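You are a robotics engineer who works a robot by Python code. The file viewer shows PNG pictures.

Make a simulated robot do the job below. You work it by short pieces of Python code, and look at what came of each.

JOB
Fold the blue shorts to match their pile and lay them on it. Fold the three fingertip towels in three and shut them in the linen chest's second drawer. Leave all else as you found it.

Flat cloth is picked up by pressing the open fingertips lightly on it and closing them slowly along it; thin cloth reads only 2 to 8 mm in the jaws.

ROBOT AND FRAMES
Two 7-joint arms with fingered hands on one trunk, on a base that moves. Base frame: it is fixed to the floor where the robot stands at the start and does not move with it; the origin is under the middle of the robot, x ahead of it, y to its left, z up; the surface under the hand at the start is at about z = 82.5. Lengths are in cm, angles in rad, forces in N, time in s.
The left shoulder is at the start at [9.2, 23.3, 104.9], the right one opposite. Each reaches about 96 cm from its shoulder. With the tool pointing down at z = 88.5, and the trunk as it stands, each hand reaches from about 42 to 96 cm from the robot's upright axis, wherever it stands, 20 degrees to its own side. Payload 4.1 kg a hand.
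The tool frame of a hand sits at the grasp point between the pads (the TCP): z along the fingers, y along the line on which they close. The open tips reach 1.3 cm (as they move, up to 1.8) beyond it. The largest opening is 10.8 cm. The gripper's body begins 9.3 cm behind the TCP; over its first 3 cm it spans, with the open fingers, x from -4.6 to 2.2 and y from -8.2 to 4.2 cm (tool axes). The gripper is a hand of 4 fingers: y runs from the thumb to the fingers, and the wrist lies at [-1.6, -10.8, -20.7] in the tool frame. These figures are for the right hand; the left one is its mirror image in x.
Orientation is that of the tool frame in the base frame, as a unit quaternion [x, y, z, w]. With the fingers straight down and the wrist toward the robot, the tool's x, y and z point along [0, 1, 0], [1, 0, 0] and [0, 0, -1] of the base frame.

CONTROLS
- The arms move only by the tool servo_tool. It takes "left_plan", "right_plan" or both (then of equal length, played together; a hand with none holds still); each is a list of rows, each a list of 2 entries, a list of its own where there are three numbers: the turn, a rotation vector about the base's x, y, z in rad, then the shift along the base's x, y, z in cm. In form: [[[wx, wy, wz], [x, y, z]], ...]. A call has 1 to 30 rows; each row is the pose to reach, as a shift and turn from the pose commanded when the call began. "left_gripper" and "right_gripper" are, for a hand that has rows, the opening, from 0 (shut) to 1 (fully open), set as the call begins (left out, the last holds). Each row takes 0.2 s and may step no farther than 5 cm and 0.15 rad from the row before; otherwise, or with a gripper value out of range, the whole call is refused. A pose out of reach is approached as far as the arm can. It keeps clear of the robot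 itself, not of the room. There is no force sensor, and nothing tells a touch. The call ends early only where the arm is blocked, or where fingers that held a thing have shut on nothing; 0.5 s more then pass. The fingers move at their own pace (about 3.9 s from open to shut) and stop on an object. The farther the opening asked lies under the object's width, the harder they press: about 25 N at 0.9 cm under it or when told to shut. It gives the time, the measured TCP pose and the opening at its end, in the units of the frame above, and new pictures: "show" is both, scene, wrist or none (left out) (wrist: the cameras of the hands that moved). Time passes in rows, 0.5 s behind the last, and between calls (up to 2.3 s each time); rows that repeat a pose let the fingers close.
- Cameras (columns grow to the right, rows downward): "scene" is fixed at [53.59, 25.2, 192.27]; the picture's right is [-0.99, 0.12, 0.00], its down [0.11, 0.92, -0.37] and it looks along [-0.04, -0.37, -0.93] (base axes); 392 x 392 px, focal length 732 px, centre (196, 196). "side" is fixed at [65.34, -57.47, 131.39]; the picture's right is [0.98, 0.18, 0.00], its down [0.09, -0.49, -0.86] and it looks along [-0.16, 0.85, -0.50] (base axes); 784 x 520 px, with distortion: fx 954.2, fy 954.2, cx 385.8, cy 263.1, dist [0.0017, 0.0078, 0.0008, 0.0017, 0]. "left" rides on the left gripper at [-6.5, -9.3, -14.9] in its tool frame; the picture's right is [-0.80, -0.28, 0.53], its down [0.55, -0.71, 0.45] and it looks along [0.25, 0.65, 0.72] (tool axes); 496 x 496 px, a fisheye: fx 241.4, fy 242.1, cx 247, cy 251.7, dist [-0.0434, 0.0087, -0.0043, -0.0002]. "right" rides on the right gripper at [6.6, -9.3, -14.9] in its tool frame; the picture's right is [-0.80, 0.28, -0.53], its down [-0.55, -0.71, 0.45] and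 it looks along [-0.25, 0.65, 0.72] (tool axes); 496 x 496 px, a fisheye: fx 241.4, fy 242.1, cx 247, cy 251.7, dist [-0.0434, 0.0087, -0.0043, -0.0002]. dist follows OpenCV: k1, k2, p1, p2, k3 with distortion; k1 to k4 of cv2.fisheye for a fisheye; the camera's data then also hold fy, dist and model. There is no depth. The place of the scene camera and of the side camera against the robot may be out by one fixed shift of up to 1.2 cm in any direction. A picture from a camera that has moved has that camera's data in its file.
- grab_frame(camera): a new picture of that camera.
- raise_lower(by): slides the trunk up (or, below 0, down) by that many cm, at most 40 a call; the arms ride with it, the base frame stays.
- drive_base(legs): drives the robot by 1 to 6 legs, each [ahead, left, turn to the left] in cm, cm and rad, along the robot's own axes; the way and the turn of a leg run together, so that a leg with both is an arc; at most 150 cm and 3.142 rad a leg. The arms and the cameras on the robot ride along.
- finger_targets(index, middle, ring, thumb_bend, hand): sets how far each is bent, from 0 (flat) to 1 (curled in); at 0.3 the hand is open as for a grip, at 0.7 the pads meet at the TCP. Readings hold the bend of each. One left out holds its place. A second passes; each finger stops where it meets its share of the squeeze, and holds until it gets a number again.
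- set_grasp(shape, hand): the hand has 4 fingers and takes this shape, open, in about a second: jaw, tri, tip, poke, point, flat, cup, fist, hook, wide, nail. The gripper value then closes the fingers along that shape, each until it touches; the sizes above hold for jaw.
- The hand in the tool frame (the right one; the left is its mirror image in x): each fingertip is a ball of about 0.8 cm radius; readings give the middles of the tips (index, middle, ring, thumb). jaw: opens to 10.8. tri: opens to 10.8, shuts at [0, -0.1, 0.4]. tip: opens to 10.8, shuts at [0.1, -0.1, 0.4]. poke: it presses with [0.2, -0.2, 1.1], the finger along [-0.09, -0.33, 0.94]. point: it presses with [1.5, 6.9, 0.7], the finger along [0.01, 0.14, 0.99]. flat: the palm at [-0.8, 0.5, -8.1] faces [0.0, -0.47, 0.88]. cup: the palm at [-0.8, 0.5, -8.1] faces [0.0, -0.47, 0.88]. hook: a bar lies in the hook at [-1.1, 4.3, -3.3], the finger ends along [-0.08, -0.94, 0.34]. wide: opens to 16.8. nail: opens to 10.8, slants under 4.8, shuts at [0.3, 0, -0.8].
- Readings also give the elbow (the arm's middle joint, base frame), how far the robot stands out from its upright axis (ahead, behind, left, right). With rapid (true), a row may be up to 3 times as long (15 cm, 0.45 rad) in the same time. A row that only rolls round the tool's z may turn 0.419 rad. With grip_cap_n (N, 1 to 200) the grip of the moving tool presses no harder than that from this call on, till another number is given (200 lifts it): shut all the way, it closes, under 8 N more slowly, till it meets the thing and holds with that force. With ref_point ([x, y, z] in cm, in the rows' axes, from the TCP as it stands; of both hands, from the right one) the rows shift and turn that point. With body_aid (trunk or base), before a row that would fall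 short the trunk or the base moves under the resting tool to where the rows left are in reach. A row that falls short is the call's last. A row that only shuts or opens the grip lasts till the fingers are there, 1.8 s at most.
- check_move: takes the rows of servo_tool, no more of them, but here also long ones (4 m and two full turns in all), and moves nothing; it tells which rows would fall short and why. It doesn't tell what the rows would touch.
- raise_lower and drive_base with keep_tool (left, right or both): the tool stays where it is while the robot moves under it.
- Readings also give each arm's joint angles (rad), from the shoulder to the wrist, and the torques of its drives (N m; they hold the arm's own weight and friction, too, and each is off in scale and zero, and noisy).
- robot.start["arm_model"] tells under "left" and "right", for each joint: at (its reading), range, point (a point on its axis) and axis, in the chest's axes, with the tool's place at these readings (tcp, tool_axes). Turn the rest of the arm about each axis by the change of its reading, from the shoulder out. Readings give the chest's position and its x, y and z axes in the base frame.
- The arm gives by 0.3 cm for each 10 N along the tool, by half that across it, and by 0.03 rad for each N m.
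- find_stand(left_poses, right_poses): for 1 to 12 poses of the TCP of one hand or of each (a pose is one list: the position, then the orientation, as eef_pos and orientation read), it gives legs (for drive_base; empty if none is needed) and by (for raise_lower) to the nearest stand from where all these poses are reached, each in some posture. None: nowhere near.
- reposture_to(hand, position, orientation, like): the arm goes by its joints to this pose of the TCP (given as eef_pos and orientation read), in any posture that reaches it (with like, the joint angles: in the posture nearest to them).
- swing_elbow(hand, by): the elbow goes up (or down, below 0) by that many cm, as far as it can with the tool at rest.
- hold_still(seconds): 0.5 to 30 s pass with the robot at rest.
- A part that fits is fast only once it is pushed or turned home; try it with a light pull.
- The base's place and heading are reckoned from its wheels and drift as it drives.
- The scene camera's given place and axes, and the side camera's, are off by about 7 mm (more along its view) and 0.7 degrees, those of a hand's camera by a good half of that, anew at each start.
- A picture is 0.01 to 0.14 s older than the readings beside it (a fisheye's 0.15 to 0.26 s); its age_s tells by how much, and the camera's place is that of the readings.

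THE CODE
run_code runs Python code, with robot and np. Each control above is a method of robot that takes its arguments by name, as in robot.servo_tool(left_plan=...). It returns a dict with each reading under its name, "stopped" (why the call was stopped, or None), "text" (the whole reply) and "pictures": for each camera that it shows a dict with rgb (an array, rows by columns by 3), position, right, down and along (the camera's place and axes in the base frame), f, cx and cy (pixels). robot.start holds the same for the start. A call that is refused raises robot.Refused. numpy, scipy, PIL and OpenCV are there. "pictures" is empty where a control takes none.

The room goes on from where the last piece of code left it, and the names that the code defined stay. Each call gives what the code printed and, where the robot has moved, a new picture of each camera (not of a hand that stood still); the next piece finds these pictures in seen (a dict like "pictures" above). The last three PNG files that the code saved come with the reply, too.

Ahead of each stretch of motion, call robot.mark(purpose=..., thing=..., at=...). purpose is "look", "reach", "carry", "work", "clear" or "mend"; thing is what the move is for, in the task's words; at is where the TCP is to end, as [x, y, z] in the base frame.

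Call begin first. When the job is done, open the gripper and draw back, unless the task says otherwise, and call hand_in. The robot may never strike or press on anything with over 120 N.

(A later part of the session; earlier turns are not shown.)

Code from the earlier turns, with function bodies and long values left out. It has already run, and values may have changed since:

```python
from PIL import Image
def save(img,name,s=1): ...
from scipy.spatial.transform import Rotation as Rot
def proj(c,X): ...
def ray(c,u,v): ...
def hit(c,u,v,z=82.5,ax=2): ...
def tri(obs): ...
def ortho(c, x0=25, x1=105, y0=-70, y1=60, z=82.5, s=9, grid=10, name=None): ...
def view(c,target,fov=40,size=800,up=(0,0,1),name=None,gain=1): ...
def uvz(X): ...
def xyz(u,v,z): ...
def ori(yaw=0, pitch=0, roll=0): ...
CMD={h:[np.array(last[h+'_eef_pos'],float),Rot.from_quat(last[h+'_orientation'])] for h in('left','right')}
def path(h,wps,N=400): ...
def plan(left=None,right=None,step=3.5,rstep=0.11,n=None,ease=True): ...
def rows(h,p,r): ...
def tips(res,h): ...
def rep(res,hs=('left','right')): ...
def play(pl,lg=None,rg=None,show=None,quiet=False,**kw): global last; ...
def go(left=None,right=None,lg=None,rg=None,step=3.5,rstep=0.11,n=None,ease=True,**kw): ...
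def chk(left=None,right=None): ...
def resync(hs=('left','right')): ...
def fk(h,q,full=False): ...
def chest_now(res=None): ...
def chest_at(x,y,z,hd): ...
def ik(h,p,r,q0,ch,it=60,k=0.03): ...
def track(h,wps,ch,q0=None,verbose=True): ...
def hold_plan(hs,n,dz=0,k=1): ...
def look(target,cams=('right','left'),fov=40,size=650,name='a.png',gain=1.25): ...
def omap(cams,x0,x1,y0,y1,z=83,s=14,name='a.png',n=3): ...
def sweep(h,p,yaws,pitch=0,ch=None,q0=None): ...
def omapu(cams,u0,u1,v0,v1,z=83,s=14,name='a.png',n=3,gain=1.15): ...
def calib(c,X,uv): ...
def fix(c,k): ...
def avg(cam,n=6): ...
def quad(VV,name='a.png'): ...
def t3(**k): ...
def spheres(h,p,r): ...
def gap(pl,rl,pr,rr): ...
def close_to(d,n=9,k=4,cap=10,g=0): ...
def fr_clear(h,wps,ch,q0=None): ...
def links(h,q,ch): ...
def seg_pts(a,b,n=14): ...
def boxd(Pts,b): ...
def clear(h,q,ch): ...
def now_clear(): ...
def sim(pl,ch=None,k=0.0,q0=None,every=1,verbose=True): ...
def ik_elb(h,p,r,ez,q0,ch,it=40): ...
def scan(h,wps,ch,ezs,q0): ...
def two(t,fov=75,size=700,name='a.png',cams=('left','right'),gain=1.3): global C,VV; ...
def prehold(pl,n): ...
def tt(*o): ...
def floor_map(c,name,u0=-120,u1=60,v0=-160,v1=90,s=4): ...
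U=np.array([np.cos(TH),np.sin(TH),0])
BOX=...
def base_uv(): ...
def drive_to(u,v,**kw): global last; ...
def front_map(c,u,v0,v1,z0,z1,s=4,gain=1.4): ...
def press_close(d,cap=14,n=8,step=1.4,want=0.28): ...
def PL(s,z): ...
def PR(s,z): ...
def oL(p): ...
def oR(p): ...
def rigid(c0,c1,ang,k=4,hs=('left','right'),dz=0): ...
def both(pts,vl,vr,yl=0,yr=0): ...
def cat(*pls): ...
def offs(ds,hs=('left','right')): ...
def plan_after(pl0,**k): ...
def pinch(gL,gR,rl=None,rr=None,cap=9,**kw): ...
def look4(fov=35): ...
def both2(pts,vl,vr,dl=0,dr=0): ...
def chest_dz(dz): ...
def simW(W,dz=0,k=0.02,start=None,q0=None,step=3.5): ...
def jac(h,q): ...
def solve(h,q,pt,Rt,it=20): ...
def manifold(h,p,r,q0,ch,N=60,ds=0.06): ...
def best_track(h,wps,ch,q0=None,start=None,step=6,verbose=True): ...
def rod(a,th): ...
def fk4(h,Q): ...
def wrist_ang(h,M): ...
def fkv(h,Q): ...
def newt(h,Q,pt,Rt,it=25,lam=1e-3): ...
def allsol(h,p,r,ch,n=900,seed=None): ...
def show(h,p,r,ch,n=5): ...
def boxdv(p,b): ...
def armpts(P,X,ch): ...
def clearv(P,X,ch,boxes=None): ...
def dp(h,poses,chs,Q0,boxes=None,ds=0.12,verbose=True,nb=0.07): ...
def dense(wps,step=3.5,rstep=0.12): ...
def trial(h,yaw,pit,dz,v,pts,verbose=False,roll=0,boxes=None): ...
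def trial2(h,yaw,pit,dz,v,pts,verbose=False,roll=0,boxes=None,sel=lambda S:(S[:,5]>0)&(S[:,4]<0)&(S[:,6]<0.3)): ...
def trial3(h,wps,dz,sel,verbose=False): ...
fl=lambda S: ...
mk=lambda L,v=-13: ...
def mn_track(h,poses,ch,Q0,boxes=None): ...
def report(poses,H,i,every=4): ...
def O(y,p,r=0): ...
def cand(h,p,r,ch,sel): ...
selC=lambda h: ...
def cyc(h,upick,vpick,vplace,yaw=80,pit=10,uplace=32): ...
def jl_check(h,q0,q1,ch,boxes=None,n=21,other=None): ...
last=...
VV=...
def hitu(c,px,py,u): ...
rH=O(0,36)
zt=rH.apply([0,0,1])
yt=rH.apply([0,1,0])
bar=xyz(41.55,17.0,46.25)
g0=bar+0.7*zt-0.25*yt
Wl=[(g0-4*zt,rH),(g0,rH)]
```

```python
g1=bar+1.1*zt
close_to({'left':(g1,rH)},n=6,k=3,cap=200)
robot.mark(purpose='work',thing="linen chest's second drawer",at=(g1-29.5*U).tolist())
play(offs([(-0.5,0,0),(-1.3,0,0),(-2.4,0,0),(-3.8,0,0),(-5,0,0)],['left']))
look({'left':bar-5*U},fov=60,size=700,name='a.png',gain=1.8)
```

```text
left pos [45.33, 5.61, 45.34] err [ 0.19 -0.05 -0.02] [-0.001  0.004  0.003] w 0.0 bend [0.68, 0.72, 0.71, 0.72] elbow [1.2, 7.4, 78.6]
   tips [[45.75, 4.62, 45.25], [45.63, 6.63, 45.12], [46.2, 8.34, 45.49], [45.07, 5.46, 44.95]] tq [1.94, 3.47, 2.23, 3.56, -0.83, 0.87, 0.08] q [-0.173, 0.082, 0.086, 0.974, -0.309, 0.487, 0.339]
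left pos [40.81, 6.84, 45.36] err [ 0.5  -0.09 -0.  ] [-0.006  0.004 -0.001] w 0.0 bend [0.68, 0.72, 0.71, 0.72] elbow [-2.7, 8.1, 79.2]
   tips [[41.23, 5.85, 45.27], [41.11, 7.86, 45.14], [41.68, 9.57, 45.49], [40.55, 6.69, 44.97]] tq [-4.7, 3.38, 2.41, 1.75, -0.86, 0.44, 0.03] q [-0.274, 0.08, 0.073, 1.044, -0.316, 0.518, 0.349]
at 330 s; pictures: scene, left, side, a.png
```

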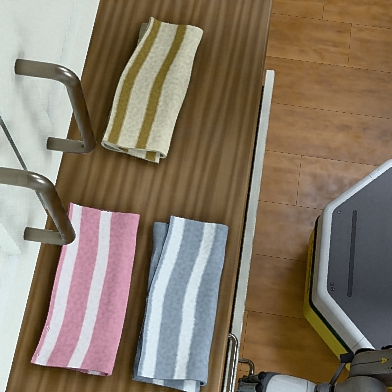

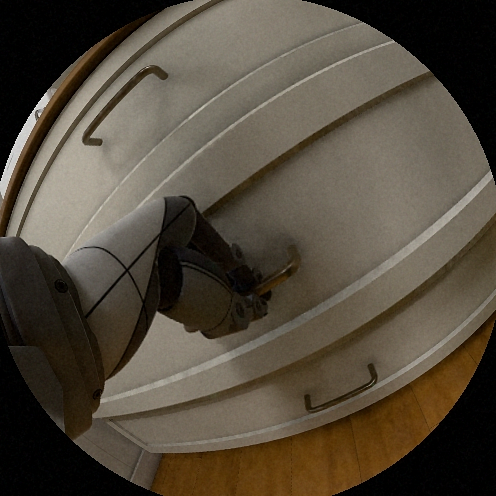

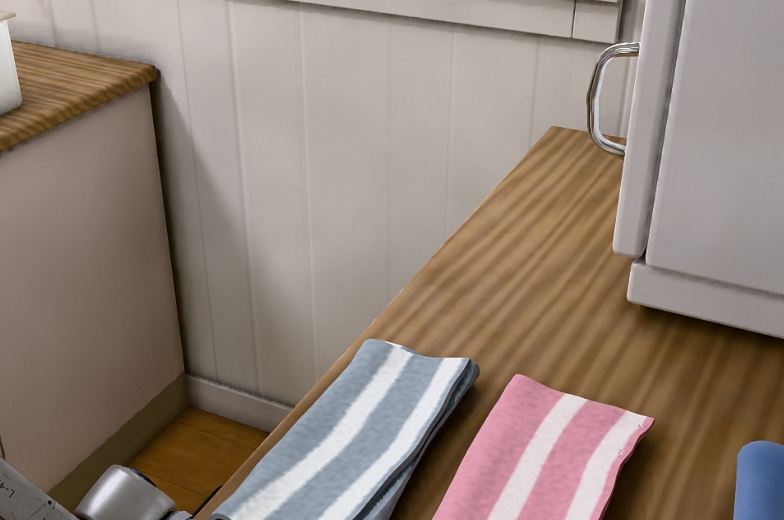

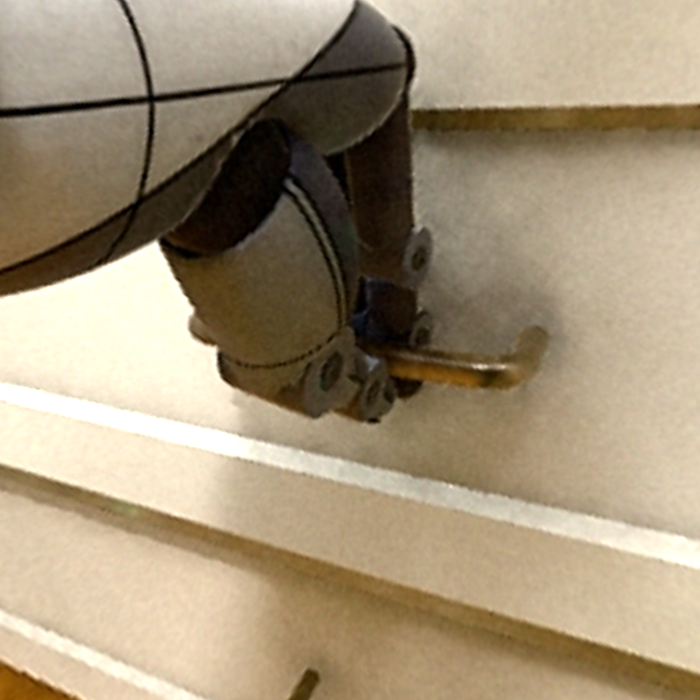

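```python
Wl=[(g1-29.8*U,rH)]
r=chk(left=Wl); pl=plan(left=Wl,step=2.2); s=sim(pl)
if 'short' not in r['text']:
    play(pl)
    omapu(['scene'],5,60,-55,35,z=37,s=11,name='a.png')
    omapu(['scene'],5,60,-55,35,z=56.5,s=11,name='b.png')
```

```text
every row is in reach
left fingertips at the last pose, as now bent (base frame): [[16.8, 12.2, 45.2], [16.7, 14.2, 45.2], [17.2, 15.9, 45.5], [16.1, 13.1, 45.0]]
left clear {} minmarg 0.47 j2 maxerr 0.0 end q [-0.67  0.08  0.07  1.06 -0.3   0.89  0.29] elb [-19.   5.  85.]
left pos [16.86, 13.43, 45.38] err [0.53 0.16 0.02] [-0.005  0.006  0.001] w 0.0 bend [0.68, 0.72, 0.72, 0.71] elbow [-16.8, 10.0, 84.7]
   tips [[17.28, 12.44, 45.29], [17.16, 14.36, 45.21], [17.6, 16.04, 45.48], [16.47, 13.26, 44.89]] tq [-12.44, 0.28, -0.58, -1.39, -2.0, 0.57, 0.24] q [-0.66, 0.075, 0.08, 1.065, -0.312, 0.883, 0.312]
at 333 s; pictures: scene, left, side, a.png, b.png
```

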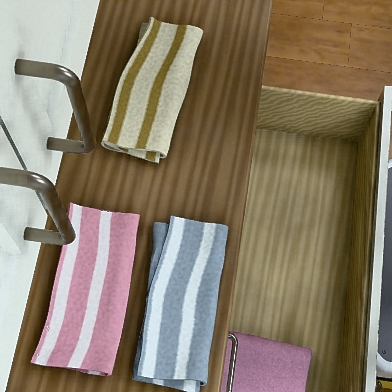

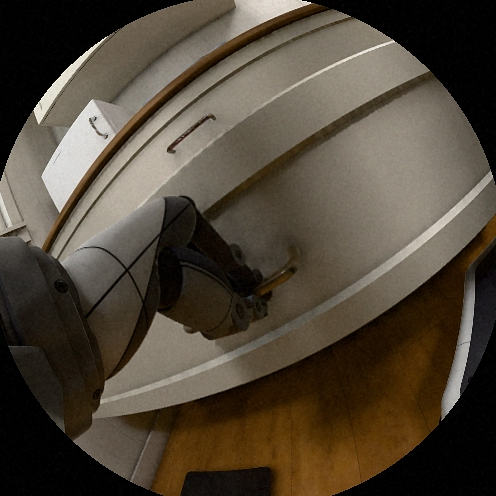

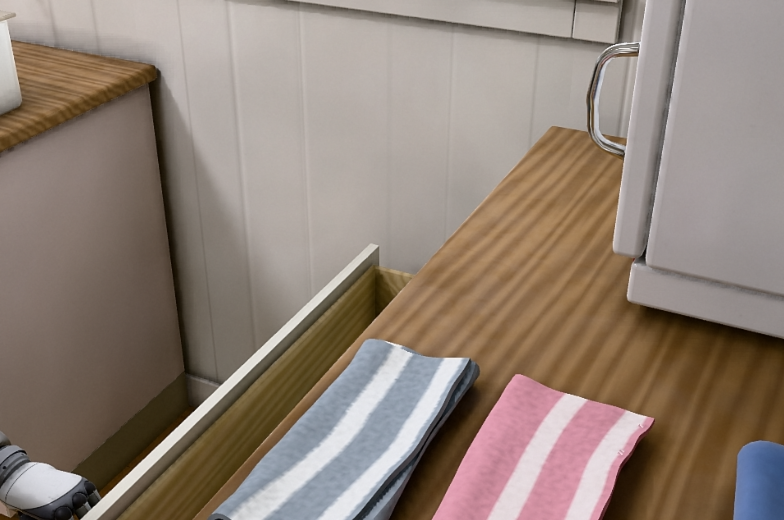

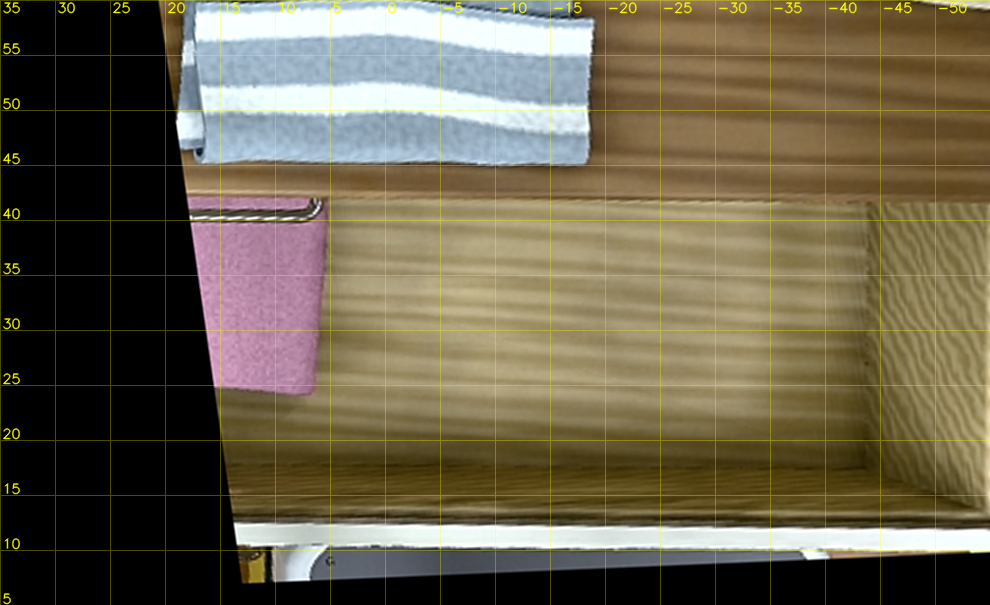

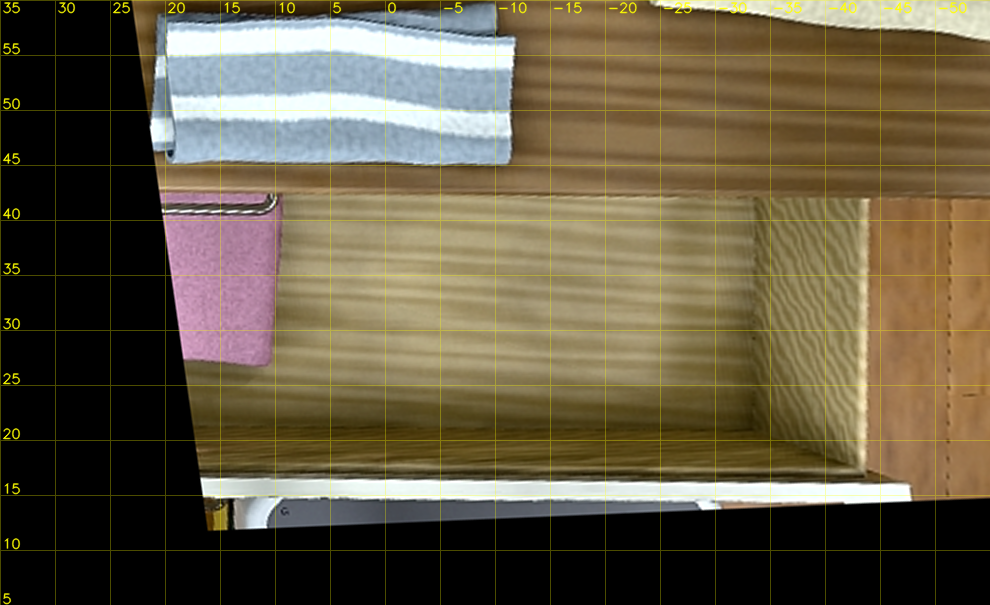

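```python
BD=dict(BOX); BD['dfront']=([14.5,-48,34],[17.3,83,57]); BD['dside']=([15,-45,34],[45,-43.5,55])
p1=CMD['left'][0]-4.5*zt
wB=[(CMD['left'][0],rH),(p1,rH),(xyz(9.5,17,58),O(-5,32)),(xyz(17,15,70),O(-25,25)),(xyz(30,10,79),O(-55,14)),(xyz(38,4,90),O(-72,10)),(xyz(52,-6,94),O(-82,10)),(xyz(61.7,-13.5,90),O(-85,10))]
ch=chest_now(); ps=dense(wB); mm,cc,jp,H=mn_track('left',ps,ch,[last['left_joint angles']],BD); print(mm,cc,jp); report(ps,H,0,3)
qe=H[-1][0][0]
def cyc2(h,upick,vpick,vplace,yaw,pit=10,uplace=31.5,yaw2=82,pit2=4,zp=38):
    s=-1 if h=='left' else 1; r=O(s*yaw,pit); r2=O(s*yaw2,pit2)
    return [(xyz(upick,vpick,90),r),(xyz(upick,vpick,84),r),(xyz(upick-3,vpick,91),r),(xyz(40,(vpick+2*vplace)/3,91.5),r),(xyz(35,vplace,88),r),(xyz(32.5,vplace,78),r),(xyz(uplace,vplace,60),r2),(xyz(uplace,vplace,zp),r2),(xyz(uplace,vplace,60),r2),(xyz(32.5,vplace,78),r),(xyz(36,vplace,88),r)]
w=cyc2('left',61.7,-13.5,-1,85); ps=dense(w); mm,cc,jp,H=mn_track('left',ps,ch,[qe],BD); print(mm,cc,jp); report(ps,H,0,4)
w=cyc2('right',59.5,-35.5,-22,80); ps=dense(w); T=cand('right',*w[0],ch,selC('right')); mm,cc,jp,H=mn_track('right',ps,ch,T[:,:7],BD)
print([(round(t[2],2),round(a,2),round(b,1),round(j,2)) for t,a,b,j in zip(T.tolist(),mm.tolist(),cc.tolist(),jp.tolist())][::2]); i=np.argmax(np.minimum(mm/0.3,cc/6)); report(ps,H,i)
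```

```text
[0.11847461] [9.45205913] [0.30644469]
    [12. 17. 45.] [-0.66  0.07  0.08  1.06 -0.31  0.89  0.3 ] m 0.47 j2 c 17.3 elb [-19.   5.  85.]
    [10. 17. 52.] [-0.86  0.09  0.06  1.37 -0.39  0.78  0.41] m 0.29 j1 c 15.9 elb [-25.   5.  90.]
    [11. 17. 60.] [-1.01  0.25 -0.02  1.72 -0.51  0.57  0.61] m 0.14 j1 c 13.8 elb [-30.   9.  95.]
    [16. 15. 68.] [-1.03  0.56 -0.1   1.98 -0.61  0.36  0.85] m 0.12 j1 c 9.5 elb [-29.  20. 100.]
    [22. 13. 74.] [-0.87  1.06 -0.25  2.17 -0.65  0.13  1.12] m 0.29 j1 c 15.0 elb [-18.  35. 105.]
    [30. 10. 79.] [-0.26  1.56 -0.69  2.22 -0.57  0.1   1.37] m 0.29 j4 c 19.2 elb [  1.  42. 114.]
    [35.  6. 86.] [ 0.57  1.68 -1.3   2.23 -0.75  0.23  1.73] m 0.28 j4 c 15.7 elb [ 10.  42. 120.]
    [40.  2. 91.] [ 0.96  1.55 -1.39  2.11 -0.91  0.48  2.04] m 0.41 j4 c 17.1 elb [ 17.  40. 120.]
    [47. -3. 93.] [ 1.12  1.34 -1.39  1.9  -0.91  0.62  2.1 ] m 0.61 j4 c 19.1 elb [ 25.  36. 119.]
    [54. -8. 93.] [ 1.21  1.11 -1.39  1.64 -0.87  0.73  2.06] m 0.88 j4 c 15.9 elb [ 32.  31. 117.]
    [ 62. -14.  90.] [ 1.24  0.84 -1.4   1.29 -0.82  0.82  1.94] m 1.06 j7 c 16.1 elb [ 38.  23. 113.]
[0.33535366] [2.5578472] [0.17369083]
    [ 62. -14.  90.] [ 1.24  0.84 -1.4   1.29 -0.82  0.82  1.94] m 1.06 j7 c 16.1 elb [ 38.  23. 113.]
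    [ 60. -14.  89.] [ 1.22  0.87 -1.41  1.37 -0.85  0.77  1.96] m 1.04 j7 c 14.8 elb [ 37.  24. 113.]
    [49. -9. 91.] [ 1.19  1.14 -1.43  1.79 -0.94  0.65  2.11] m 0.73 j4 c 17.7 elb [ 31.  32. 116.]
    [38. -4. 90.] [ 1.06  1.41 -1.44  2.12 -1.01  0.53  2.09] m 0.39 j4 c 16.7 elb [ 22.  38. 119.]
    [33. -1. 81.] [ 0.81  1.41 -1.48  2.13 -1.04  0.4   1.88] m 0.39 j4 c 9.3 elb [ 19.  39. 114.]
    [32. -1. 69.] [ 0.68  1.23 -1.57  1.93 -1.14  0.27  1.81] m 0.59 j4 c 4.2 elb [ 20.  37. 107.]
    [31. -1. 57.] [ 0.49  1.02 -1.52  1.63 -1.11  0.25  1.63] m 0.88 j4 c 5.7 elb [19. 34. 98.]
    [31. -1. 44.] [ 0.26  0.73 -1.28  1.17 -0.95  0.42  1.19] m 1.13 j2 c 4.9 elb [14. 27. 88.]
    [31. -1. 44.] [ 0.26  0.73 -1.27  1.17 -0.96  0.42  1.2 ] m 1.13 j2 c 4.9 elb [14. 27. 88.]
    [31. -1. 57.] [ 0.48  1.01 -1.5   1.63 -1.13  0.26  1.65] m 0.89 j4 c 5.7 elb [19. 34. 98.]
    [32. -1. 69.] [ 0.66  1.23 -1.55  1.92 -1.16  0.28  1.82] m 0.59 j4 c 4.1 elb [ 20.  37. 107.]
    [33. -1. 80.] [ 0.78  1.4  -1.46  2.11 -1.06  0.4   1.88] m 0.40 j4 c 8.5 elb [ 19.  39. 114.]
    [36. -1. 88.] [ 0.92  1.47 -1.4   2.15 -0.98  0.52  1.97] m 0.36 j4 c 14.5 elb [ 19.  39. 118.]
[(-2.56, 0.01, 1.7, 0.17), (-2.48, 0.04, 1.3, 0.18), (-2.34, 0.07, 0.5, 0.18), (-2.15, 0.13, -0.4, 0.18), (-2.05, 0.16, -0.7, 0.18), (-1.87, 0.2, -1.1, 0.23), (-1.74, -0.08, -1.2, 0.52), (-1.61, -0.29, -1.0, 0.18), (-1.49, -0.28, -1.4, 0.39), (-1.31, -0.55, -0.7, 0.25), (-1.21, -0.47, -0.7, 0.19), (-1.06, -0.36, -0.7, 0.28), (-0.94, -0.09, -1.2, 0.51), (-0.77, -0.05, -1.3, 0.32), (-0.65, 0.01, -1.3, 0.24), (-0.5, 0.09, -1.3, 0.24), (-0.35, 0.17, -1.2, 0.22), (-0.24, 0.23, -1.1, 0.21)]
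    [ 60. -36.  90.] [ 1.83  0.94 -2.48  1.7   0.6   0.54  0.87] m 0.08 j3 c 9.5 elb [ 36. -62. 131.]
    [ 58. -36.  89.] [ 1.8   0.98 -2.45  1.77  0.6   0.47  0.83] m 0.11 j3 c 11.4 elb [ 36. -63. 131.]
    [ 48. -31.  91.] [ 1.8   1.12 -2.31  2.15  0.6   0.15  0.78] m 0.25 j3 c 16.0 elb [ 32. -67. 131.]
    [ 38. -25.  90.] [ 1.48  1.15 -1.95  2.44  0.46 -0.3   0.86] m 0.08 j4 c 19.3 elb [ 32. -70. 123.]
    [ 33. -22.  81.] [ 1.13  0.98 -1.86  2.4   0.17 -0.5   0.91] m 0.12 j4 c 14.4 elb [ 33. -68. 111.]
    [ 32. -22.  69.] [ 0.91  0.84 -1.88  2.14  0.04 -0.45  0.85] m 0.37 j4 c 8.0 elb [ 31. -66. 102.]
    [ 32. -22.  57.] [ 0.74  0.69 -1.87  1.8  -0.01 -0.33  0.79] m 0.69 j3 c 7.3 elb [ 28. -63.  95.]
    [ 32. -22.  44.] [ 0.54  0.5  -1.78  1.32 -0.06 -0.08  0.69] m 0.78 j3 c 3.9 elb [ 23. -58.  87.]
    [ 32. -22.  44.] [ 0.54  0.5  -1.78  1.32 -0.07 -0.08  0.7 ] m 0.78 j3 c 3.8 elb [ 23. -58.  87.]
    [ 32. -22.  57.] [ 0.75  0.69 -1.88  1.8  -0.03 -0.32  0.81] m 0.68 j3 c 7.3 elb [ 28. -63.  95.]
    [ 32. -22.  69.] [ 0.92  0.84 -1.89  2.14  0.02 -0.45  0.88] m 0.38 j4 c 7.9 elb [ 31. -66. 102.]
    [ 33. -22.  80.] [ 1.12  0.97 -1.87  2.37  0.13 -0.48  0.94] m 0.14 j4 c 13.7 elb [ 33. -68. 110.]
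    [ 36. -22.  88.] [ 1.36  1.04 -1.89  2.45  0.32 -0.43  0.95] m 0.07 j4 c 17.9 elb [ 34. -68. 119.]
at 333 s; pictures: none, as the robot has not moved
```

```python
BD['behind']=([-100,-200,0],[-33,200,200])
def handclear(h,poses,boxes):
    return min(boxdv(uvz(a),b)-x for p,r in poses for a,x in spheres(h,p,r) for b in boxes.values())
for wm in [[(xyz(8.5,17,53),O(-12,26)),(xyz(9,18,61),O(-40,12)),(xyz(19,17,67),O(-62,5)),(xyz(31,11,78),O(-70,8))],
           [(xyz(8.5,18,53),O(-15,26)),(xyz(9,24,61),O(-40,15)),(xyz(20,24,66),O(-62,8)),(xyz(31,13,78),O(-70,8))]]:
    wB=[(CMD['left'][0],rH),(p1,rH)]+wm+[(xyz(38,4,90),O(-75,10)),(xyz(52,-6,94),O(-82,10)),(xyz(61.7,-13.5,90),O(-85,10))]
    ps=dense(wB); mm,cc,jp,H=mn_track('left',ps,ch,[last['left_joint angles']],BD); print(mm,cc,jp,handclear('left',ps[3:],BD)); report(ps,H,0,3)
```

```text
[0.17783385] [-2.59285705] [0.14249237] 3.3887933193601825
    [12. 17. 45.] [-0.66  0.07  0.08  1.06 -0.31  0.89  0.3 ] m 0.47 j2 c 6.2 elb [-19.   5.  85.]
    [ 9. 17. 50.] [-0.84  0.12  0.04  1.31 -0.4   0.78  0.41] m 0.32 j1 c 0.7 elb [-25.   6.  89.]
    [ 9. 17. 55.] [-0.94  0.36 -0.08  1.55 -0.56  0.59  0.62] m 0.21 j1 c -2.4 elb [-28.  13.  94.]
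    [ 9. 18. 59.] [-0.97  0.71 -0.19  1.75 -0.69  0.47  0.82] m 0.18 j1 c -2.0 elb [-26.  25. 101.]
    [14. 18. 64.] [-0.83  1.11 -0.35  1.9  -0.8   0.35  1.08] m 0.32 j1 c 6.1 elb [-17.  36. 106.]
    [21. 16. 69.] [-0.49  1.42 -0.58  1.99 -0.88  0.33  1.35] m 0.52 j4 c 18.0 elb [ -4.  41. 110.]
    [29. 12. 76.] [-0.14  1.53 -0.72  2.06 -0.95  0.4   1.62] m 0.46 j4 c 15.0 elb [  3.  42. 113.]
    [34.  8. 83.] [ 0.18  1.55 -0.8   2.1  -1.03  0.52  1.89] m 0.41 j4 c 12.8 elb [  8.  42. 114.]
    [38.  4. 90.] [ 0.47  1.51 -0.82  2.1  -1.08  0.66  2.13] m 0.41 j4 c 16.9 elb [ 13.  41. 115.]
    [45. -1. 92.] [ 0.74  1.29 -0.89  1.93 -1.16  0.83  2.26] m 0.59 j4 c 18.8 elb [ 21.  38. 111.]
    [52. -6. 94.] [ 0.93  1.08 -0.94  1.69 -1.17  0.95  2.26] m 0.74 j7 c 16.3 elb [ 29.  33. 110.]
    [ 59. -12.  91.] [ 1.03  0.84 -1.    1.37 -1.18  1.    2.14] m 0.87 j7 c 15.5 elb [ 35.  25. 108.]
    [ 62. -14.  90.] [ 1.06  0.75 -1.01  1.25 -1.17  1.02  2.08] m 0.92 j7 c 14.4 elb [ 37.  22. 107.]
[0.19948414] [-1.664638] [0.13068776] 3.4056951111382006
    [12. 17. 45.] [-0.66  0.07  0.08  1.06 -0.31  0.89  0.3 ] m 0.47 j2 c 6.2 elb [-19.   5.  85.]
    [ 9. 17. 50.] [-0.83  0.14  0.04  1.31 -0.41  0.79  0.42] m 0.32 j1 c 0.7 elb [-25.   7.  89.]
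    [ 9. 19. 55.] [-0.92  0.44 -0.08  1.52 -0.55  0.65  0.64] m 0.23 j1 c -1.7 elb [-27.  16.  95.]
    [ 9. 24. 61.] [-0.95  0.83 -0.12  1.64 -0.64  0.65  0.83] m 0.20 j1 c 0.0 elb [-24.  29. 102.]
    [17. 24. 65.] [-0.76  1.15 -0.25  1.72 -0.75  0.61  1.05] m 0.40 j1 c 9.0 elb [-14.  37. 106.]
    [24. 20. 70.] [-0.56  1.35 -0.37  1.85 -0.83  0.57  1.28] m 0.59 j1 c 16.5 elb [ -6.  41. 109.]
    [29. 15. 76.] [-0.28  1.48 -0.52  1.99 -0.93  0.53  1.57] m 0.53 j4 c 14.7 elb [  1.  42. 112.]
    [34.  9. 83.] [ 0.06  1.52 -0.64  2.07 -1.04  0.59  1.88] m 0.44 j4 c 12.8 elb [  7.  42. 113.]
    [38.  4. 90.] [ 0.4   1.47 -0.71  2.09 -1.13  0.72  2.17] m 0.42 j4 c 17.0 elb [ 12.  41. 113.]
    [45. -1. 92.] [ 0.68  1.26 -0.8   1.92 -1.21  0.88  2.29] m 0.59 j4 c 18.9 elb [ 21.  38. 110.]
    [52. -6. 94.] [ 0.89  1.05 -0.86  1.69 -1.22  1.    2.28] m 0.72 j7 c 16.3 elb [ 29.  32. 108.]
    [ 59. -12.  91.] [ 1.    0.81 -0.93  1.37 -1.23  1.05  2.15] m 0.85 j7 c 14.5 elb [ 35.  25. 106.]
    [ 62. -14.  90.] [ 1.03  0.73 -0.94  1.24 -1.23  1.06  2.09] m 0.91 j7 c 13.5 elb [ 36.  22. 106.]
at 333 s; pictures: none, as the robot has not moved
```

```python
import inspect
cs={k:avg(k,3) for k in ('scene','side','left','right')}
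a=np.array(Image.fromarray(cs['scene']['rgb'].astype(np.uint8)).resize((784,784),Image.LANCZOS))
save(a,'a.png')
save(cs['side']['rgb'],'b.png')
save(np.hstack([np.clip(cs['left']['rgb']*1.3,0,255),np.clip(cs['right']['rgb']*1.3,0,255)]),'c.png',1.6)
```

```text
at 333 s; pictures: a.png, b.png, c.png
```

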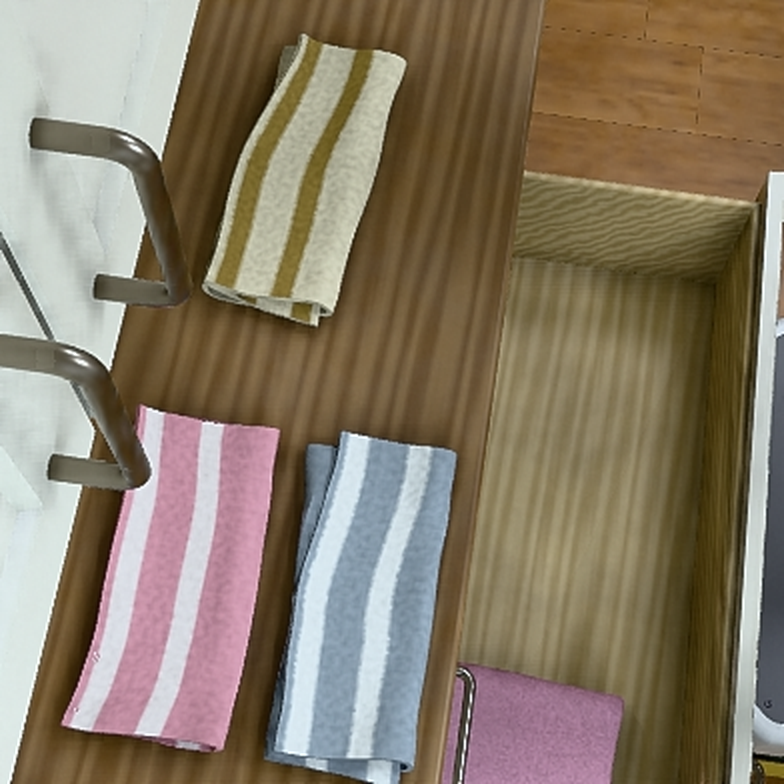

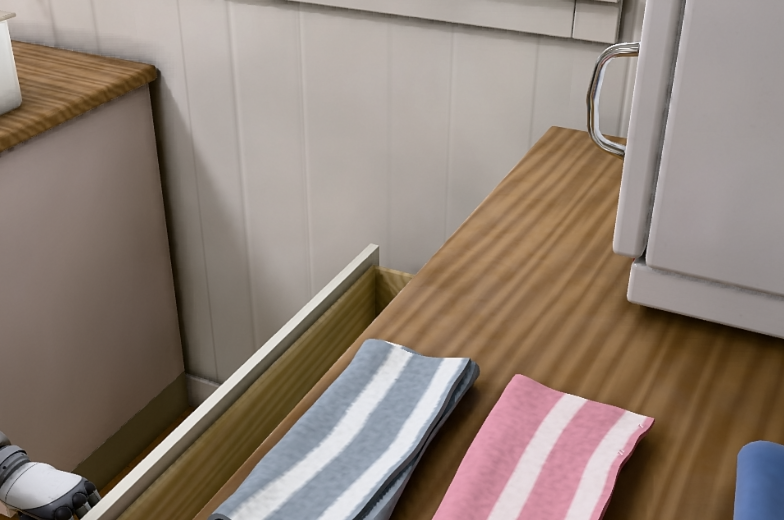

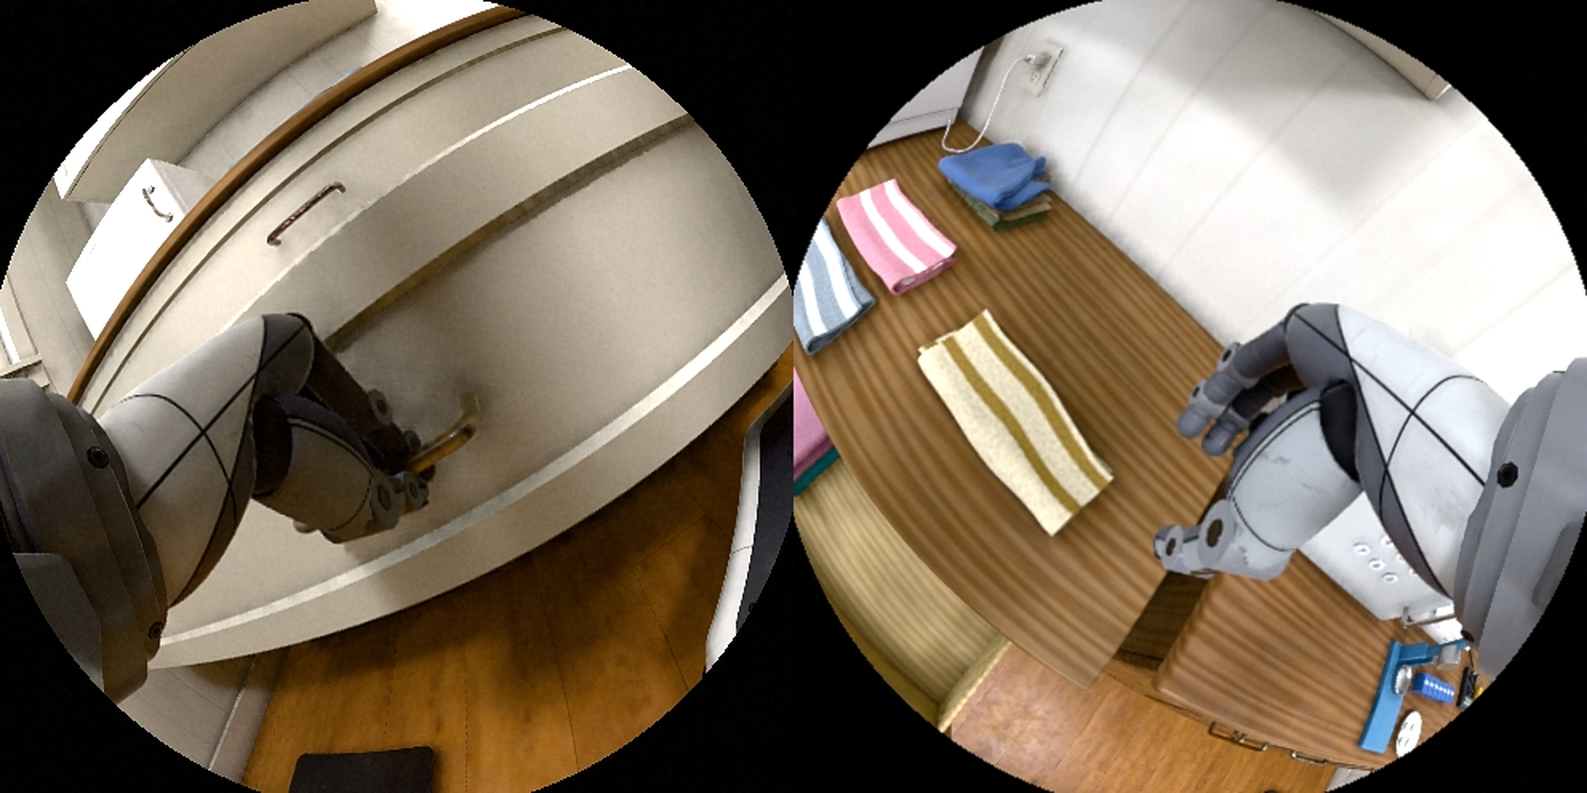

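```python
ch=chest_now(); qL=np.array(last['left_joint angles']); pL=np.array(last['left_eef_pos']); rH_=CMD['left'][1]
print(uvz(pL), uvz(CMD['left'][0]))
zt=rH_.apply([0,0,1])
def P(u,v,z,y,p,r=0): return (xyz(u,v,z),O(y,p,r))
paths={
'A':[(pL,rH_),(pL-4.5*zt,rH_),P(8.5,18,53,-15,26),P(9,24,61,-40,15),P(20,24,66,-62,8),P(31,13,78,-70,8),P(38,4,90,-75,10),P(52,-6,94,-82,10),P(61.7,-13.5,90,-85,10)],
'B':[(pL,rH_),(pL-4.5*zt,rH_),P(9,20,55,-20,20),P(11,26,62,-45,8),P(24,28,67,-65,4),P(33,24,80,-75,6),P(40,14,91,-80,10),P(52,0,94,-82,10),P(61.7,-13.5,90,-85,10)],
'C':[(pL,rH_),(pL-4.5*zt,rH_),P(9,22,55,-15,20),P(12,32,62,-35,8),P(24,36,67,-55,4),P(33,32,80,-70,6),P(40,20,91,-80,10),P(52,0,94,-82,10),P(61.7,-13.5,90,-85,10)],
}
for k,w in paths.items():
    poses=dense(w); mm,cc,j,H=mn_track('left',poses,ch,[qL],BD)
    print(k,mm.round(2),cc.round(1),j.round(2),'hand',round(handclear('left',poses[3:],BD),1),'min elb u',min(h[3][0][0] for h in H).round(1)); report(poses,H,0,3)
```

```text
[12.8700058  17.29125359 45.38      ] [12.39656378 17.         45.36008131]
A [0.2] [-1.7] [0.13] hand 3.1 min elb u -27.1
    [13. 17. 45.] [-0.66  0.07  0.08  1.06 -0.31  0.88  0.31] m 0.48 j2 c 6.4 elb [-19.   5.  85.]
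    [10. 18. 50.] [-0.83  0.14  0.04  1.31 -0.41  0.79  0.42] m 0.33 j1 c 0.9 elb [-24.   7.  89.]
    [ 9. 19. 55.] [-0.92  0.44 -0.08  1.52 -0.55  0.65  0.64] m 0.23 j1 c -1.7 elb [-27.  16.  95.]
    [ 9. 24. 61.] [-0.95  0.83 -0.12  1.64 -0.64  0.65  0.83] m 0.20 j1 c 0.0 elb [-24.  29. 102.]
    [17. 24. 65.] [-0.76  1.15 -0.25  1.72 -0.75  0.61  1.05] m 0.40 j1 c 9.0 elb [-14.  37. 106.]
    [24. 20. 70.] [-0.56  1.35 -0.37  1.85 -0.83  0.57  1.28] m 0.59 j1 c 16.5 elb [ -6.  41. 109.]
    [29. 15. 76.] [-0.28  1.48 -0.52  1.99 -0.93  0.53  1.57] m 0.53 j4 c 14.8 elb [  1.  42. 112.]
    [34.  9. 83.] [ 0.06  1.52 -0.64  2.07 -1.04  0.59  1.88] m 0.44 j4 c 12.9 elb [  7.  42. 113.]
    [38.  4. 90.] [ 0.4   1.47 -0.71  2.09 -1.13  0.72  2.17] m 0.42 j4 c 17.0 elb [ 12.  41. 113.]
    [45. -1. 92.] [ 0.68  1.26 -0.8   1.92 -1.21  0.88  2.29] m 0.59 j4 c 18.9 elb [ 21.  38. 110.]
    [52. -6. 94.] [ 0.89  1.05 -0.86  1.69 -1.22  1.    2.28] m 0.72 j7 c 16.3 elb [ 29.  32. 108.]
    [ 59. -12.  91.] [ 1.    0.81 -0.93  1.37 -1.23  1.05  2.15] m 0.85 j7 c 14.5 elb [ 35.  25. 106.]
    [ 62. -14.  90.] [ 1.03  0.73 -0.95  1.24 -1.23  1.06  2.09] m 0.91 j7 c 13.5 elb [ 36.  22. 106.]
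B [0.22] [-1.6] [0.13] hand 2.8 min elb u -27.1
    [13. 17. 45.] [-0.66  0.07  0.08  1.06 -0.31  0.88  0.31] m 0.48 j2 c 6.4 elb [-19.   5.  85.]
    [10. 18. 51.] [-0.83  0.15  0.04  1.32 -0.41  0.76  0.43] m 0.32 j1 c 0.8 elb [-24.   7.  89.]
    [ 9. 20. 55.] [-0.92  0.47 -0.09  1.56 -0.57  0.56  0.7 ] m 0.23 j1 c -1.6 elb [-27.  17.  95.]
    [10. 24. 59.] [-0.92  0.8  -0.16  1.66 -0.64  0.52  0.86] m 0.23 j1 c 0.2 elb [-24.  28. 101.]
    [14. 26. 63.] [-0.85  1.1  -0.22  1.7  -0.7   0.55  1.  ] m 0.30 j1 c 6.0 elb [-17.  36. 106.]
    [21. 28. 66.] [-0.61  1.3  -0.34  1.67 -0.75  0.64  1.12] m 0.54 j1 c 14.7 elb [ -8.  40. 108.]
    [28. 26. 72.] [-0.43  1.45 -0.39  1.71 -0.76  0.74  1.25] m 0.72 j1 c 14.5 elb [ -2.  42. 111.]
    [33. 24. 80.] [-0.25  1.55 -0.4   1.76 -0.76  0.86  1.37] m 0.75 j4 c 13.3 elb [  2.  42. 115.]
    [37. 18. 87.] [ 0.01  1.57 -0.47  1.85 -0.8   0.9   1.59] m 0.67 j4 c 14.4 elb [  6.  42. 115.]
    [42. 12. 92.] [ 0.35  1.47 -0.59  1.85 -0.92  0.98  1.84] m 0.67 j4 c 13.8 elb [ 12.  41. 113.]
    [48.  5. 93.] [ 0.65  1.27 -0.73  1.75 -1.06  1.03  2.05] m 0.76 j4 c 15.1 elb [ 20.  38. 110.]
    [54. -3. 93.] [ 0.86  1.06 -0.84  1.59 -1.16  1.06  2.15] m 0.85 j7 c 16.0 elb [ 28.  33. 108.]
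    [ 60. -11.  91.] [ 0.99  0.82 -0.92  1.34 -1.22  1.06  2.12] m 0.88 j7 c 14.4 elb [ 35.  25. 106.]
    [ 62. -14.  90.] [ 1.03  0.73 -0.94  1.24 -1.23  1.06  2.09] m 0.91 j7 c 13.5 elb [ 36.  22. 106.]
C [0.22] [-1.8] [0.14] hand 2.8 min elb u -27.3
    [13. 17. 45.] [-0.66  0.07  0.08  1.06 -0.31  0.88  0.31] m 0.48 j2 c 6.4 elb [-19.   5.  85.]
    [10. 18. 51.] [-0.83  0.15  0.05  1.32 -0.4   0.76  0.44] m 0.33 j1 c 0.9 elb [-24.   7.  89.]
    [ 9. 22. 55.] [-0.93  0.45 -0.06  1.55 -0.53  0.54  0.7 ] m 0.22 j1 c -1.8 elb [-27.  17.  95.]
    [11. 30. 60.] [-0.92  0.87 -0.11  1.6  -0.57  0.53  0.92] m 0.23 j1 c 1.4 elb [-23.  30. 102.]
    [18. 34. 64.] [-0.77  1.18 -0.19  1.55 -0.59  0.64  1.05] m 0.38 j1 c 9.6 elb [-14.  38. 107.]
    [26. 35. 70.] [-0.54  1.37 -0.3   1.5  -0.63  0.8   1.13] m 0.61 j1 c 16.7 elb [ -5.  41. 110.]
    [31. 33. 77.] [-0.42  1.52 -0.3   1.57 -0.63  0.91  1.21] m 0.73 j1 c 15.4 elb [ -1.  42. 114.]
    [35. 28. 84.] [-0.25  1.59 -0.33  1.66 -0.66  0.97  1.34] m 0.86 j4 c 14.6 elb [  2.  43. 116.]
    [39. 22. 89.] [ 0.01  1.59 -0.41  1.73 -0.72  1.03  1.51] m 0.78 j4 c 15.1 elb [  6.  42. 116.]
    [43. 14. 92.] [ 0.36  1.46 -0.57  1.76 -0.88  1.05  1.78] m 0.75 j4 c 11.4 elb [ 12.  41. 113.]
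    [49.  6. 93.] [ 0.65  1.27 -0.72  1.72 -1.05  1.05  2.02] m 0.79 j4 c 14.0 elb [ 20.  38. 110.]
    [54. -3. 93.] [ 0.86  1.06 -0.83  1.59 -1.16  1.06  2.15] m 0.85 j7 c 16.0 elb [ 28.  33. 108.]
    [ 60. -11.  91.] [ 0.99  0.82 -0.92  1.34 -1.22  1.06  2.12] m 0.88 j7 c 14.4 elb [ 35.  25. 106.]
    [ 62. -14.  90.] [ 1.03  0.73 -0.94  1.24 -1.23  1.07  2.09] m 0.91 j7 c 13.4 elb [ 36.  22. 106.]
at 333 s; pictures: none, as the robot has not moved
```

```python
tail=[P(33,24,80,-72,6),P(40,13,91,-80,10),P(52,0,94,-82,10),P(61.7,-13.5,90,-85,10)]
paths={
'D':[(pL,rH_),(pL-4*zt,rH_),P(9,26,50,-15,26),P(9.5,34,54,-30,14),P(12,36,62,-42,6),P(24,33,68,-60,4)]+tail,
'E':[(pL,rH_),(pL-4*zt,rH_),P(9,24,49,-30,24),P(9.5,30,53,-50,12),P(12,32,62,-58,6),P(24,31,68,-66,4)]+tail,
'F':[(pL,rH_),(pL-4*zt,rH_),P(9.5,22,50,-35,24),P(10,26,54,-58,14),P(13,28,62,-66,8),P(24,28,68,-70,6)]+tail,
'G':[(pL,rH_),(pL-4*zt,rH_),P(9.5,21,50,-20,14),P(9.5,26,54,-40,2),P(13,28,62,-56,0),P(24,28,68,-66,4)]+tail,
}
for k,w in paths.items():
    poses=dense(w); mm,cc,j,H=mn_track('left',poses,ch,[qL],BD)
    print(k,len(poses),mm.round(2),cc.round(1),j.round(2),'hand',round(handclear('left',poses[3:],BD),1),'min elb u',min(h[3][0][0] for h in H).round(1)); report(poses[:18],H[:18],0,3)
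```

```text
D 37 [0.31] [2.1] [0.13] hand 2.7 min elb u -23.0
    [13. 17. 45.] [-0.66  0.07  0.08  1.06 -0.31  0.88  0.31] m 0.48 j2 c 6.4 elb [-19.   5.  85.]
    [10. 20. 49.] [-0.77  0.19  0.05  1.22 -0.37  0.82  0.43] m 0.38 j1 c 2.3 elb [-23.   9.  88.]
    [ 9. 29. 51.] [-0.77  0.53 -0.04  1.21 -0.46  0.8   0.64] m 0.38 j1 c 3.0 elb [-22.  21.  92.]
    [10. 35. 57.] [-0.79  0.86 -0.11  1.31 -0.56  0.77  0.84] m 0.36 j1 c 4.7 elb [-20.  30.  99.]
    [15. 35. 64.] [-0.8   1.13 -0.14  1.49 -0.65  0.72  1.01] m 0.35 j1 c 8.1 elb [-15.  37. 106.]
    [24. 33. 68.] [-0.57  1.32 -0.27  1.54 -0.73  0.78  1.15] m 0.58 j1 c 16.4 elb [ -7.  40. 108.]
    [28. 29. 73.] [-0.51  1.42 -0.28  1.66 -0.75  0.78  1.26] m 0.64 j1 c 15.5 elb [ -4.  42. 111.]
E 40 [0.36] [2.5] [0.13] hand 2.6 min elb u -22.6
    [13. 17. 45.] [-0.66  0.07  0.08  1.06 -0.31  0.88  0.31] m 0.48 j2 c 6.4 elb [-19.   5.  85.]
    [10. 19. 49.] [-0.76  0.17  0.04  1.2  -0.38  0.85  0.4 ] m 0.39 j1 c 2.6 elb [-23.   8.  88.]
    [ 9. 23. 49.] [-0.73  0.44 -0.08  1.15 -0.48  0.89  0.53] m 0.42 j1 c 3.7 elb [-21.  18.  90.]
    [ 9. 27. 51.] [-0.7   0.69 -0.18  1.18 -0.6   0.89  0.64] m 0.45 j1 c 5.5 elb [-19.  26.  93.]
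    [10. 31. 56.] [-0.72  0.93 -0.22  1.32 -0.71  0.86  0.79] m 0.43 j1 c 7.0 elb [-17.  33.  99.]
    [15. 32. 64.] [-0.75  1.16 -0.19  1.52 -0.76  0.8   0.97] m 0.41 j1 c 9.8 elb [-13.  38. 106.]
    [21. 31. 66.] [-0.62  1.27 -0.25  1.56 -0.79  0.81  1.1 ] m 0.54 j1 c 14.5 elb [ -9.  40. 107.]
F 41 [0.38] [2.3] [0.13] hand 2.4 min elb u -22.9
    [13. 17. 45.] [-0.66  0.07  0.08  1.06 -0.31  0.88  0.31] m 0.48 j2 c 6.4 elb [-19.   5.  85.]
    [10. 18. 49.] [-0.77  0.16  0.04  1.21 -0.38  0.85  0.39] m 0.38 j1 c 2.5 elb [-23.   8.  88.]
    [10. 20. 50.] [-0.75  0.4  -0.08  1.21 -0.49  0.86  0.51] m 0.40 j1 c 2.9 elb [-22.  16.  90.]
    [10. 23. 51.] [-0.71  0.64 -0.19  1.22 -0.61  0.9   0.61] m 0.44 j1 c 4.8 elb [-20.  24.  93.]
    [10. 26. 54.] [-0.68  0.87 -0.27  1.29 -0.74  0.91  0.71] m 0.48 j1 c 7.3 elb [-16.  31.  97.]
    [13. 28. 62.] [-0.74  1.12 -0.23  1.54 -0.81  0.84  0.9 ] m 0.41 j1 c 9.0 elb [-14.  37. 105.]
    [18. 28. 65.] [-0.64  1.21 -0.26  1.59 -0.83  0.83  1.03] m 0.51 j1 c 12.9 elb [-10.  39. 106.]
G 40 [0.32] [0.7] [0.12] hand 2.4 min elb u -24.7
    [13. 17. 45.] [-0.66  0.07  0.08  1.06 -0.31  0.88  0.31] m 0.48 j2 c 6.4 elb [-19.   5.  85.]
    [10. 18. 49.] [-0.79  0.14  0.04  1.27 -0.4   0.77  0.41] m 0.36 j1 c 1.9 elb [-23.   7.  88.]
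    [10. 20. 50.] [-0.83  0.39 -0.1   1.41 -0.54  0.54  0.63] m 0.32 j1 c 0.7 elb [-25.  15.  92.]
    [10. 24. 52.] [-0.82  0.72 -0.25  1.5  -0.65  0.43  0.84] m 0.33 j1 c 1.9 elb [-22.  26.  97.]
    [11. 27. 57.] [-0.79  1.04 -0.35  1.6  -0.72  0.44  0.98] m 0.37 j1 c 5.9 elb [-17.  34. 103.]
    [16. 28. 64.] [-0.73  1.28 -0.35  1.69 -0.74  0.54  1.06] m 0.42 j1 c 11.6 elb [-11.  39. 109.]
    [21. 28. 66.] [-0.59  1.36 -0.38  1.68 -0.73  0.63  1.11] m 0.56 j1 c 15.9 elb [ -7.  41. 109.]
at 333 s; pictures: none, as the robot has not moved
```

```python
W1=[(pL-4.2*zt,rH_),P(8.2,23,49.5,-24,25),P(7.8,30,54,-45,13),P(11,32,63,-57,6),P(22,31,68,-66,4),P(29,27,74,-70,5)]
poses=dense([(pL,rH_)]+W1); mm,cc,j,H=mn_track('left',poses,ch,[qL],BD); print(mm,cc,min(h[3][0][0] for h in H),handclear('left',poses[3:],BD))
r=chk(left=W1); print(r['text'][:300] if isinstance(r,dict) else r)
pl=plan(left=W1,step=3.5); print(len(pl['left'][0])); print(np.array([uvz(p) for p in pl['left'][0]]).round(1).tolist())
```

```text
[0.3045573] [1.9589255] -23.184767209437563 2.91184445058051
every row is in reach
left fingertips at the last pose, as now bent (base frame): [[34.1, 18.1, 73.5], [35.9, 18.9, 73.8], [37.6, 18.9, 74.0], [34.7, 19.2, 73.7]]
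every row is in reach
left fingertips at the last pose, as now bent (base frame): [[34.1, 18.1, 73.5], [35.9, 18.9, 73.8], [37.6, 18.9, 74.0], [34.7, 19.2, 73.7]]
22
[[11.2, 17.0, 47.6], [10.3, 17.4, 48.8], [9.9, 18.1, 49.0], [9.5, 19.0, 49.1], [9.1, 20.2, 49.2], [8.6, 21.6, 49.3], [8.2, 23.0, 49.5], [7.9, 24.7, 50.0], [7.6, 26.8, 51.0], [7.6, 28.7, 52.4], [7.8, 30.0, 54.0], [8.5, 30.8, 56.8], [9.6, 31.5, 60.5], [11.2, 32.0, 63.2], [13.6, 32.2, 64.7], [16.8, 31.9, 65.9], [19.9, 31.5, 67.0], [22.4, 30.9, 68.3], [24.4, 30.1, 69.7], [26.2, 29.1, 71.2], [27.7, 28.0, 72.6], [29.0, 27.0, 74.0]]
at 333 s; pictures: scene, side
```

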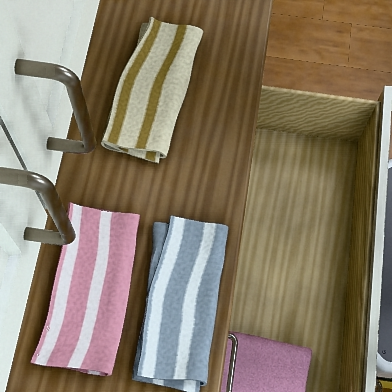

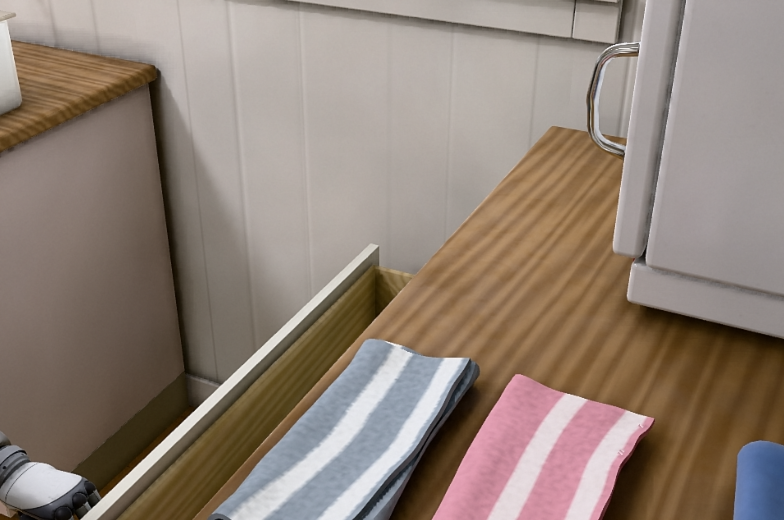

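```python
robot.mark(purpose='clear',thing="linen chest's second drawer handle",at=xyz(29,27,74).round(1).tolist())
p0=CMD['left'][0].copy()
pl0={'left':(np.array([p0-zt*d for d in (0,0,0.1,0.3,0.7)]),Rot.concatenate([rH_]*5))}
pl=plan_after(pl0,left=W1,step=3.5)
print(len(pl['left'][0]))
r=play(pl,lg=0.24,grip_cap_n=10)
print(uvz(last['left_eef_pos']),uvz(last['left_elbow']),last['chest position'])
```

```text
26
left pos [35.01, 18.72, 73.97] err [ 0.08  0.02 -0.03] [-0.003  0.002  0.005] w 2.62 bend [0.6, 0.6, 0.6, 0.6] elbow [8.4, 41.0, 111.3]
   tips [[34.31, 16.47, 73.75], [36.14, 16.65, 73.82], [37.92, 16.77, 74.01], [34.9, 20.84, 73.53]] tq [3.33, 19.19, 7.96, 0.52, 1.33, 0.14, 0.1] q [-0.44, 1.438, -0.302, 1.696, -0.799, 0.813, 1.295]
[29.06654225 27.04208982 73.97      ] [ -2.35195961  41.7855033  111.3       ] [-8.68, -18.1, 116.71]
at 341 s; pictures: scene, left, side
```

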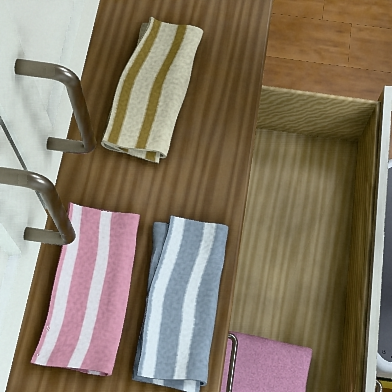

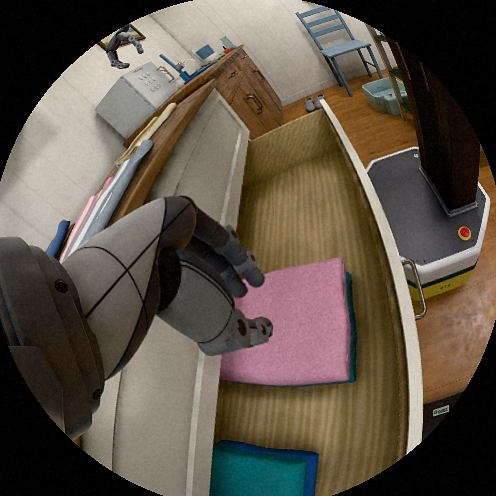

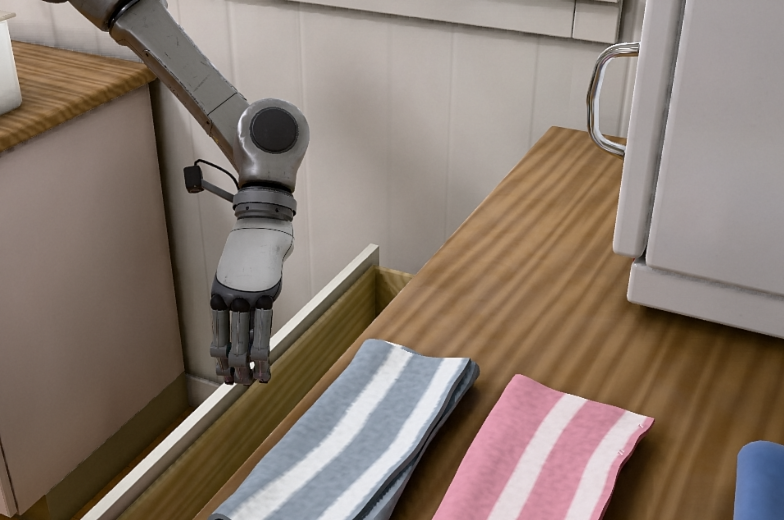

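```python
cL=avg('left',6); cS=avg('scene',4); cR=avg('right',4)
VV={'left':view(cL,xyz(25,-20,42),70,850,gain=1.7),'scene':view(cS,xyz(28,-18,42),28,850,gain=1.3,up=U)}
save(np.hstack([VV['left']['rgb'],VV['scene']['rgb']]),'a.png')
VV['right']=view(cR,xyz(30,-5,42),50,850,gain=1.4); save(VV['right']['rgb'],'b.png')
```

```text
at 341 s; pictures: a.png, b.png
```

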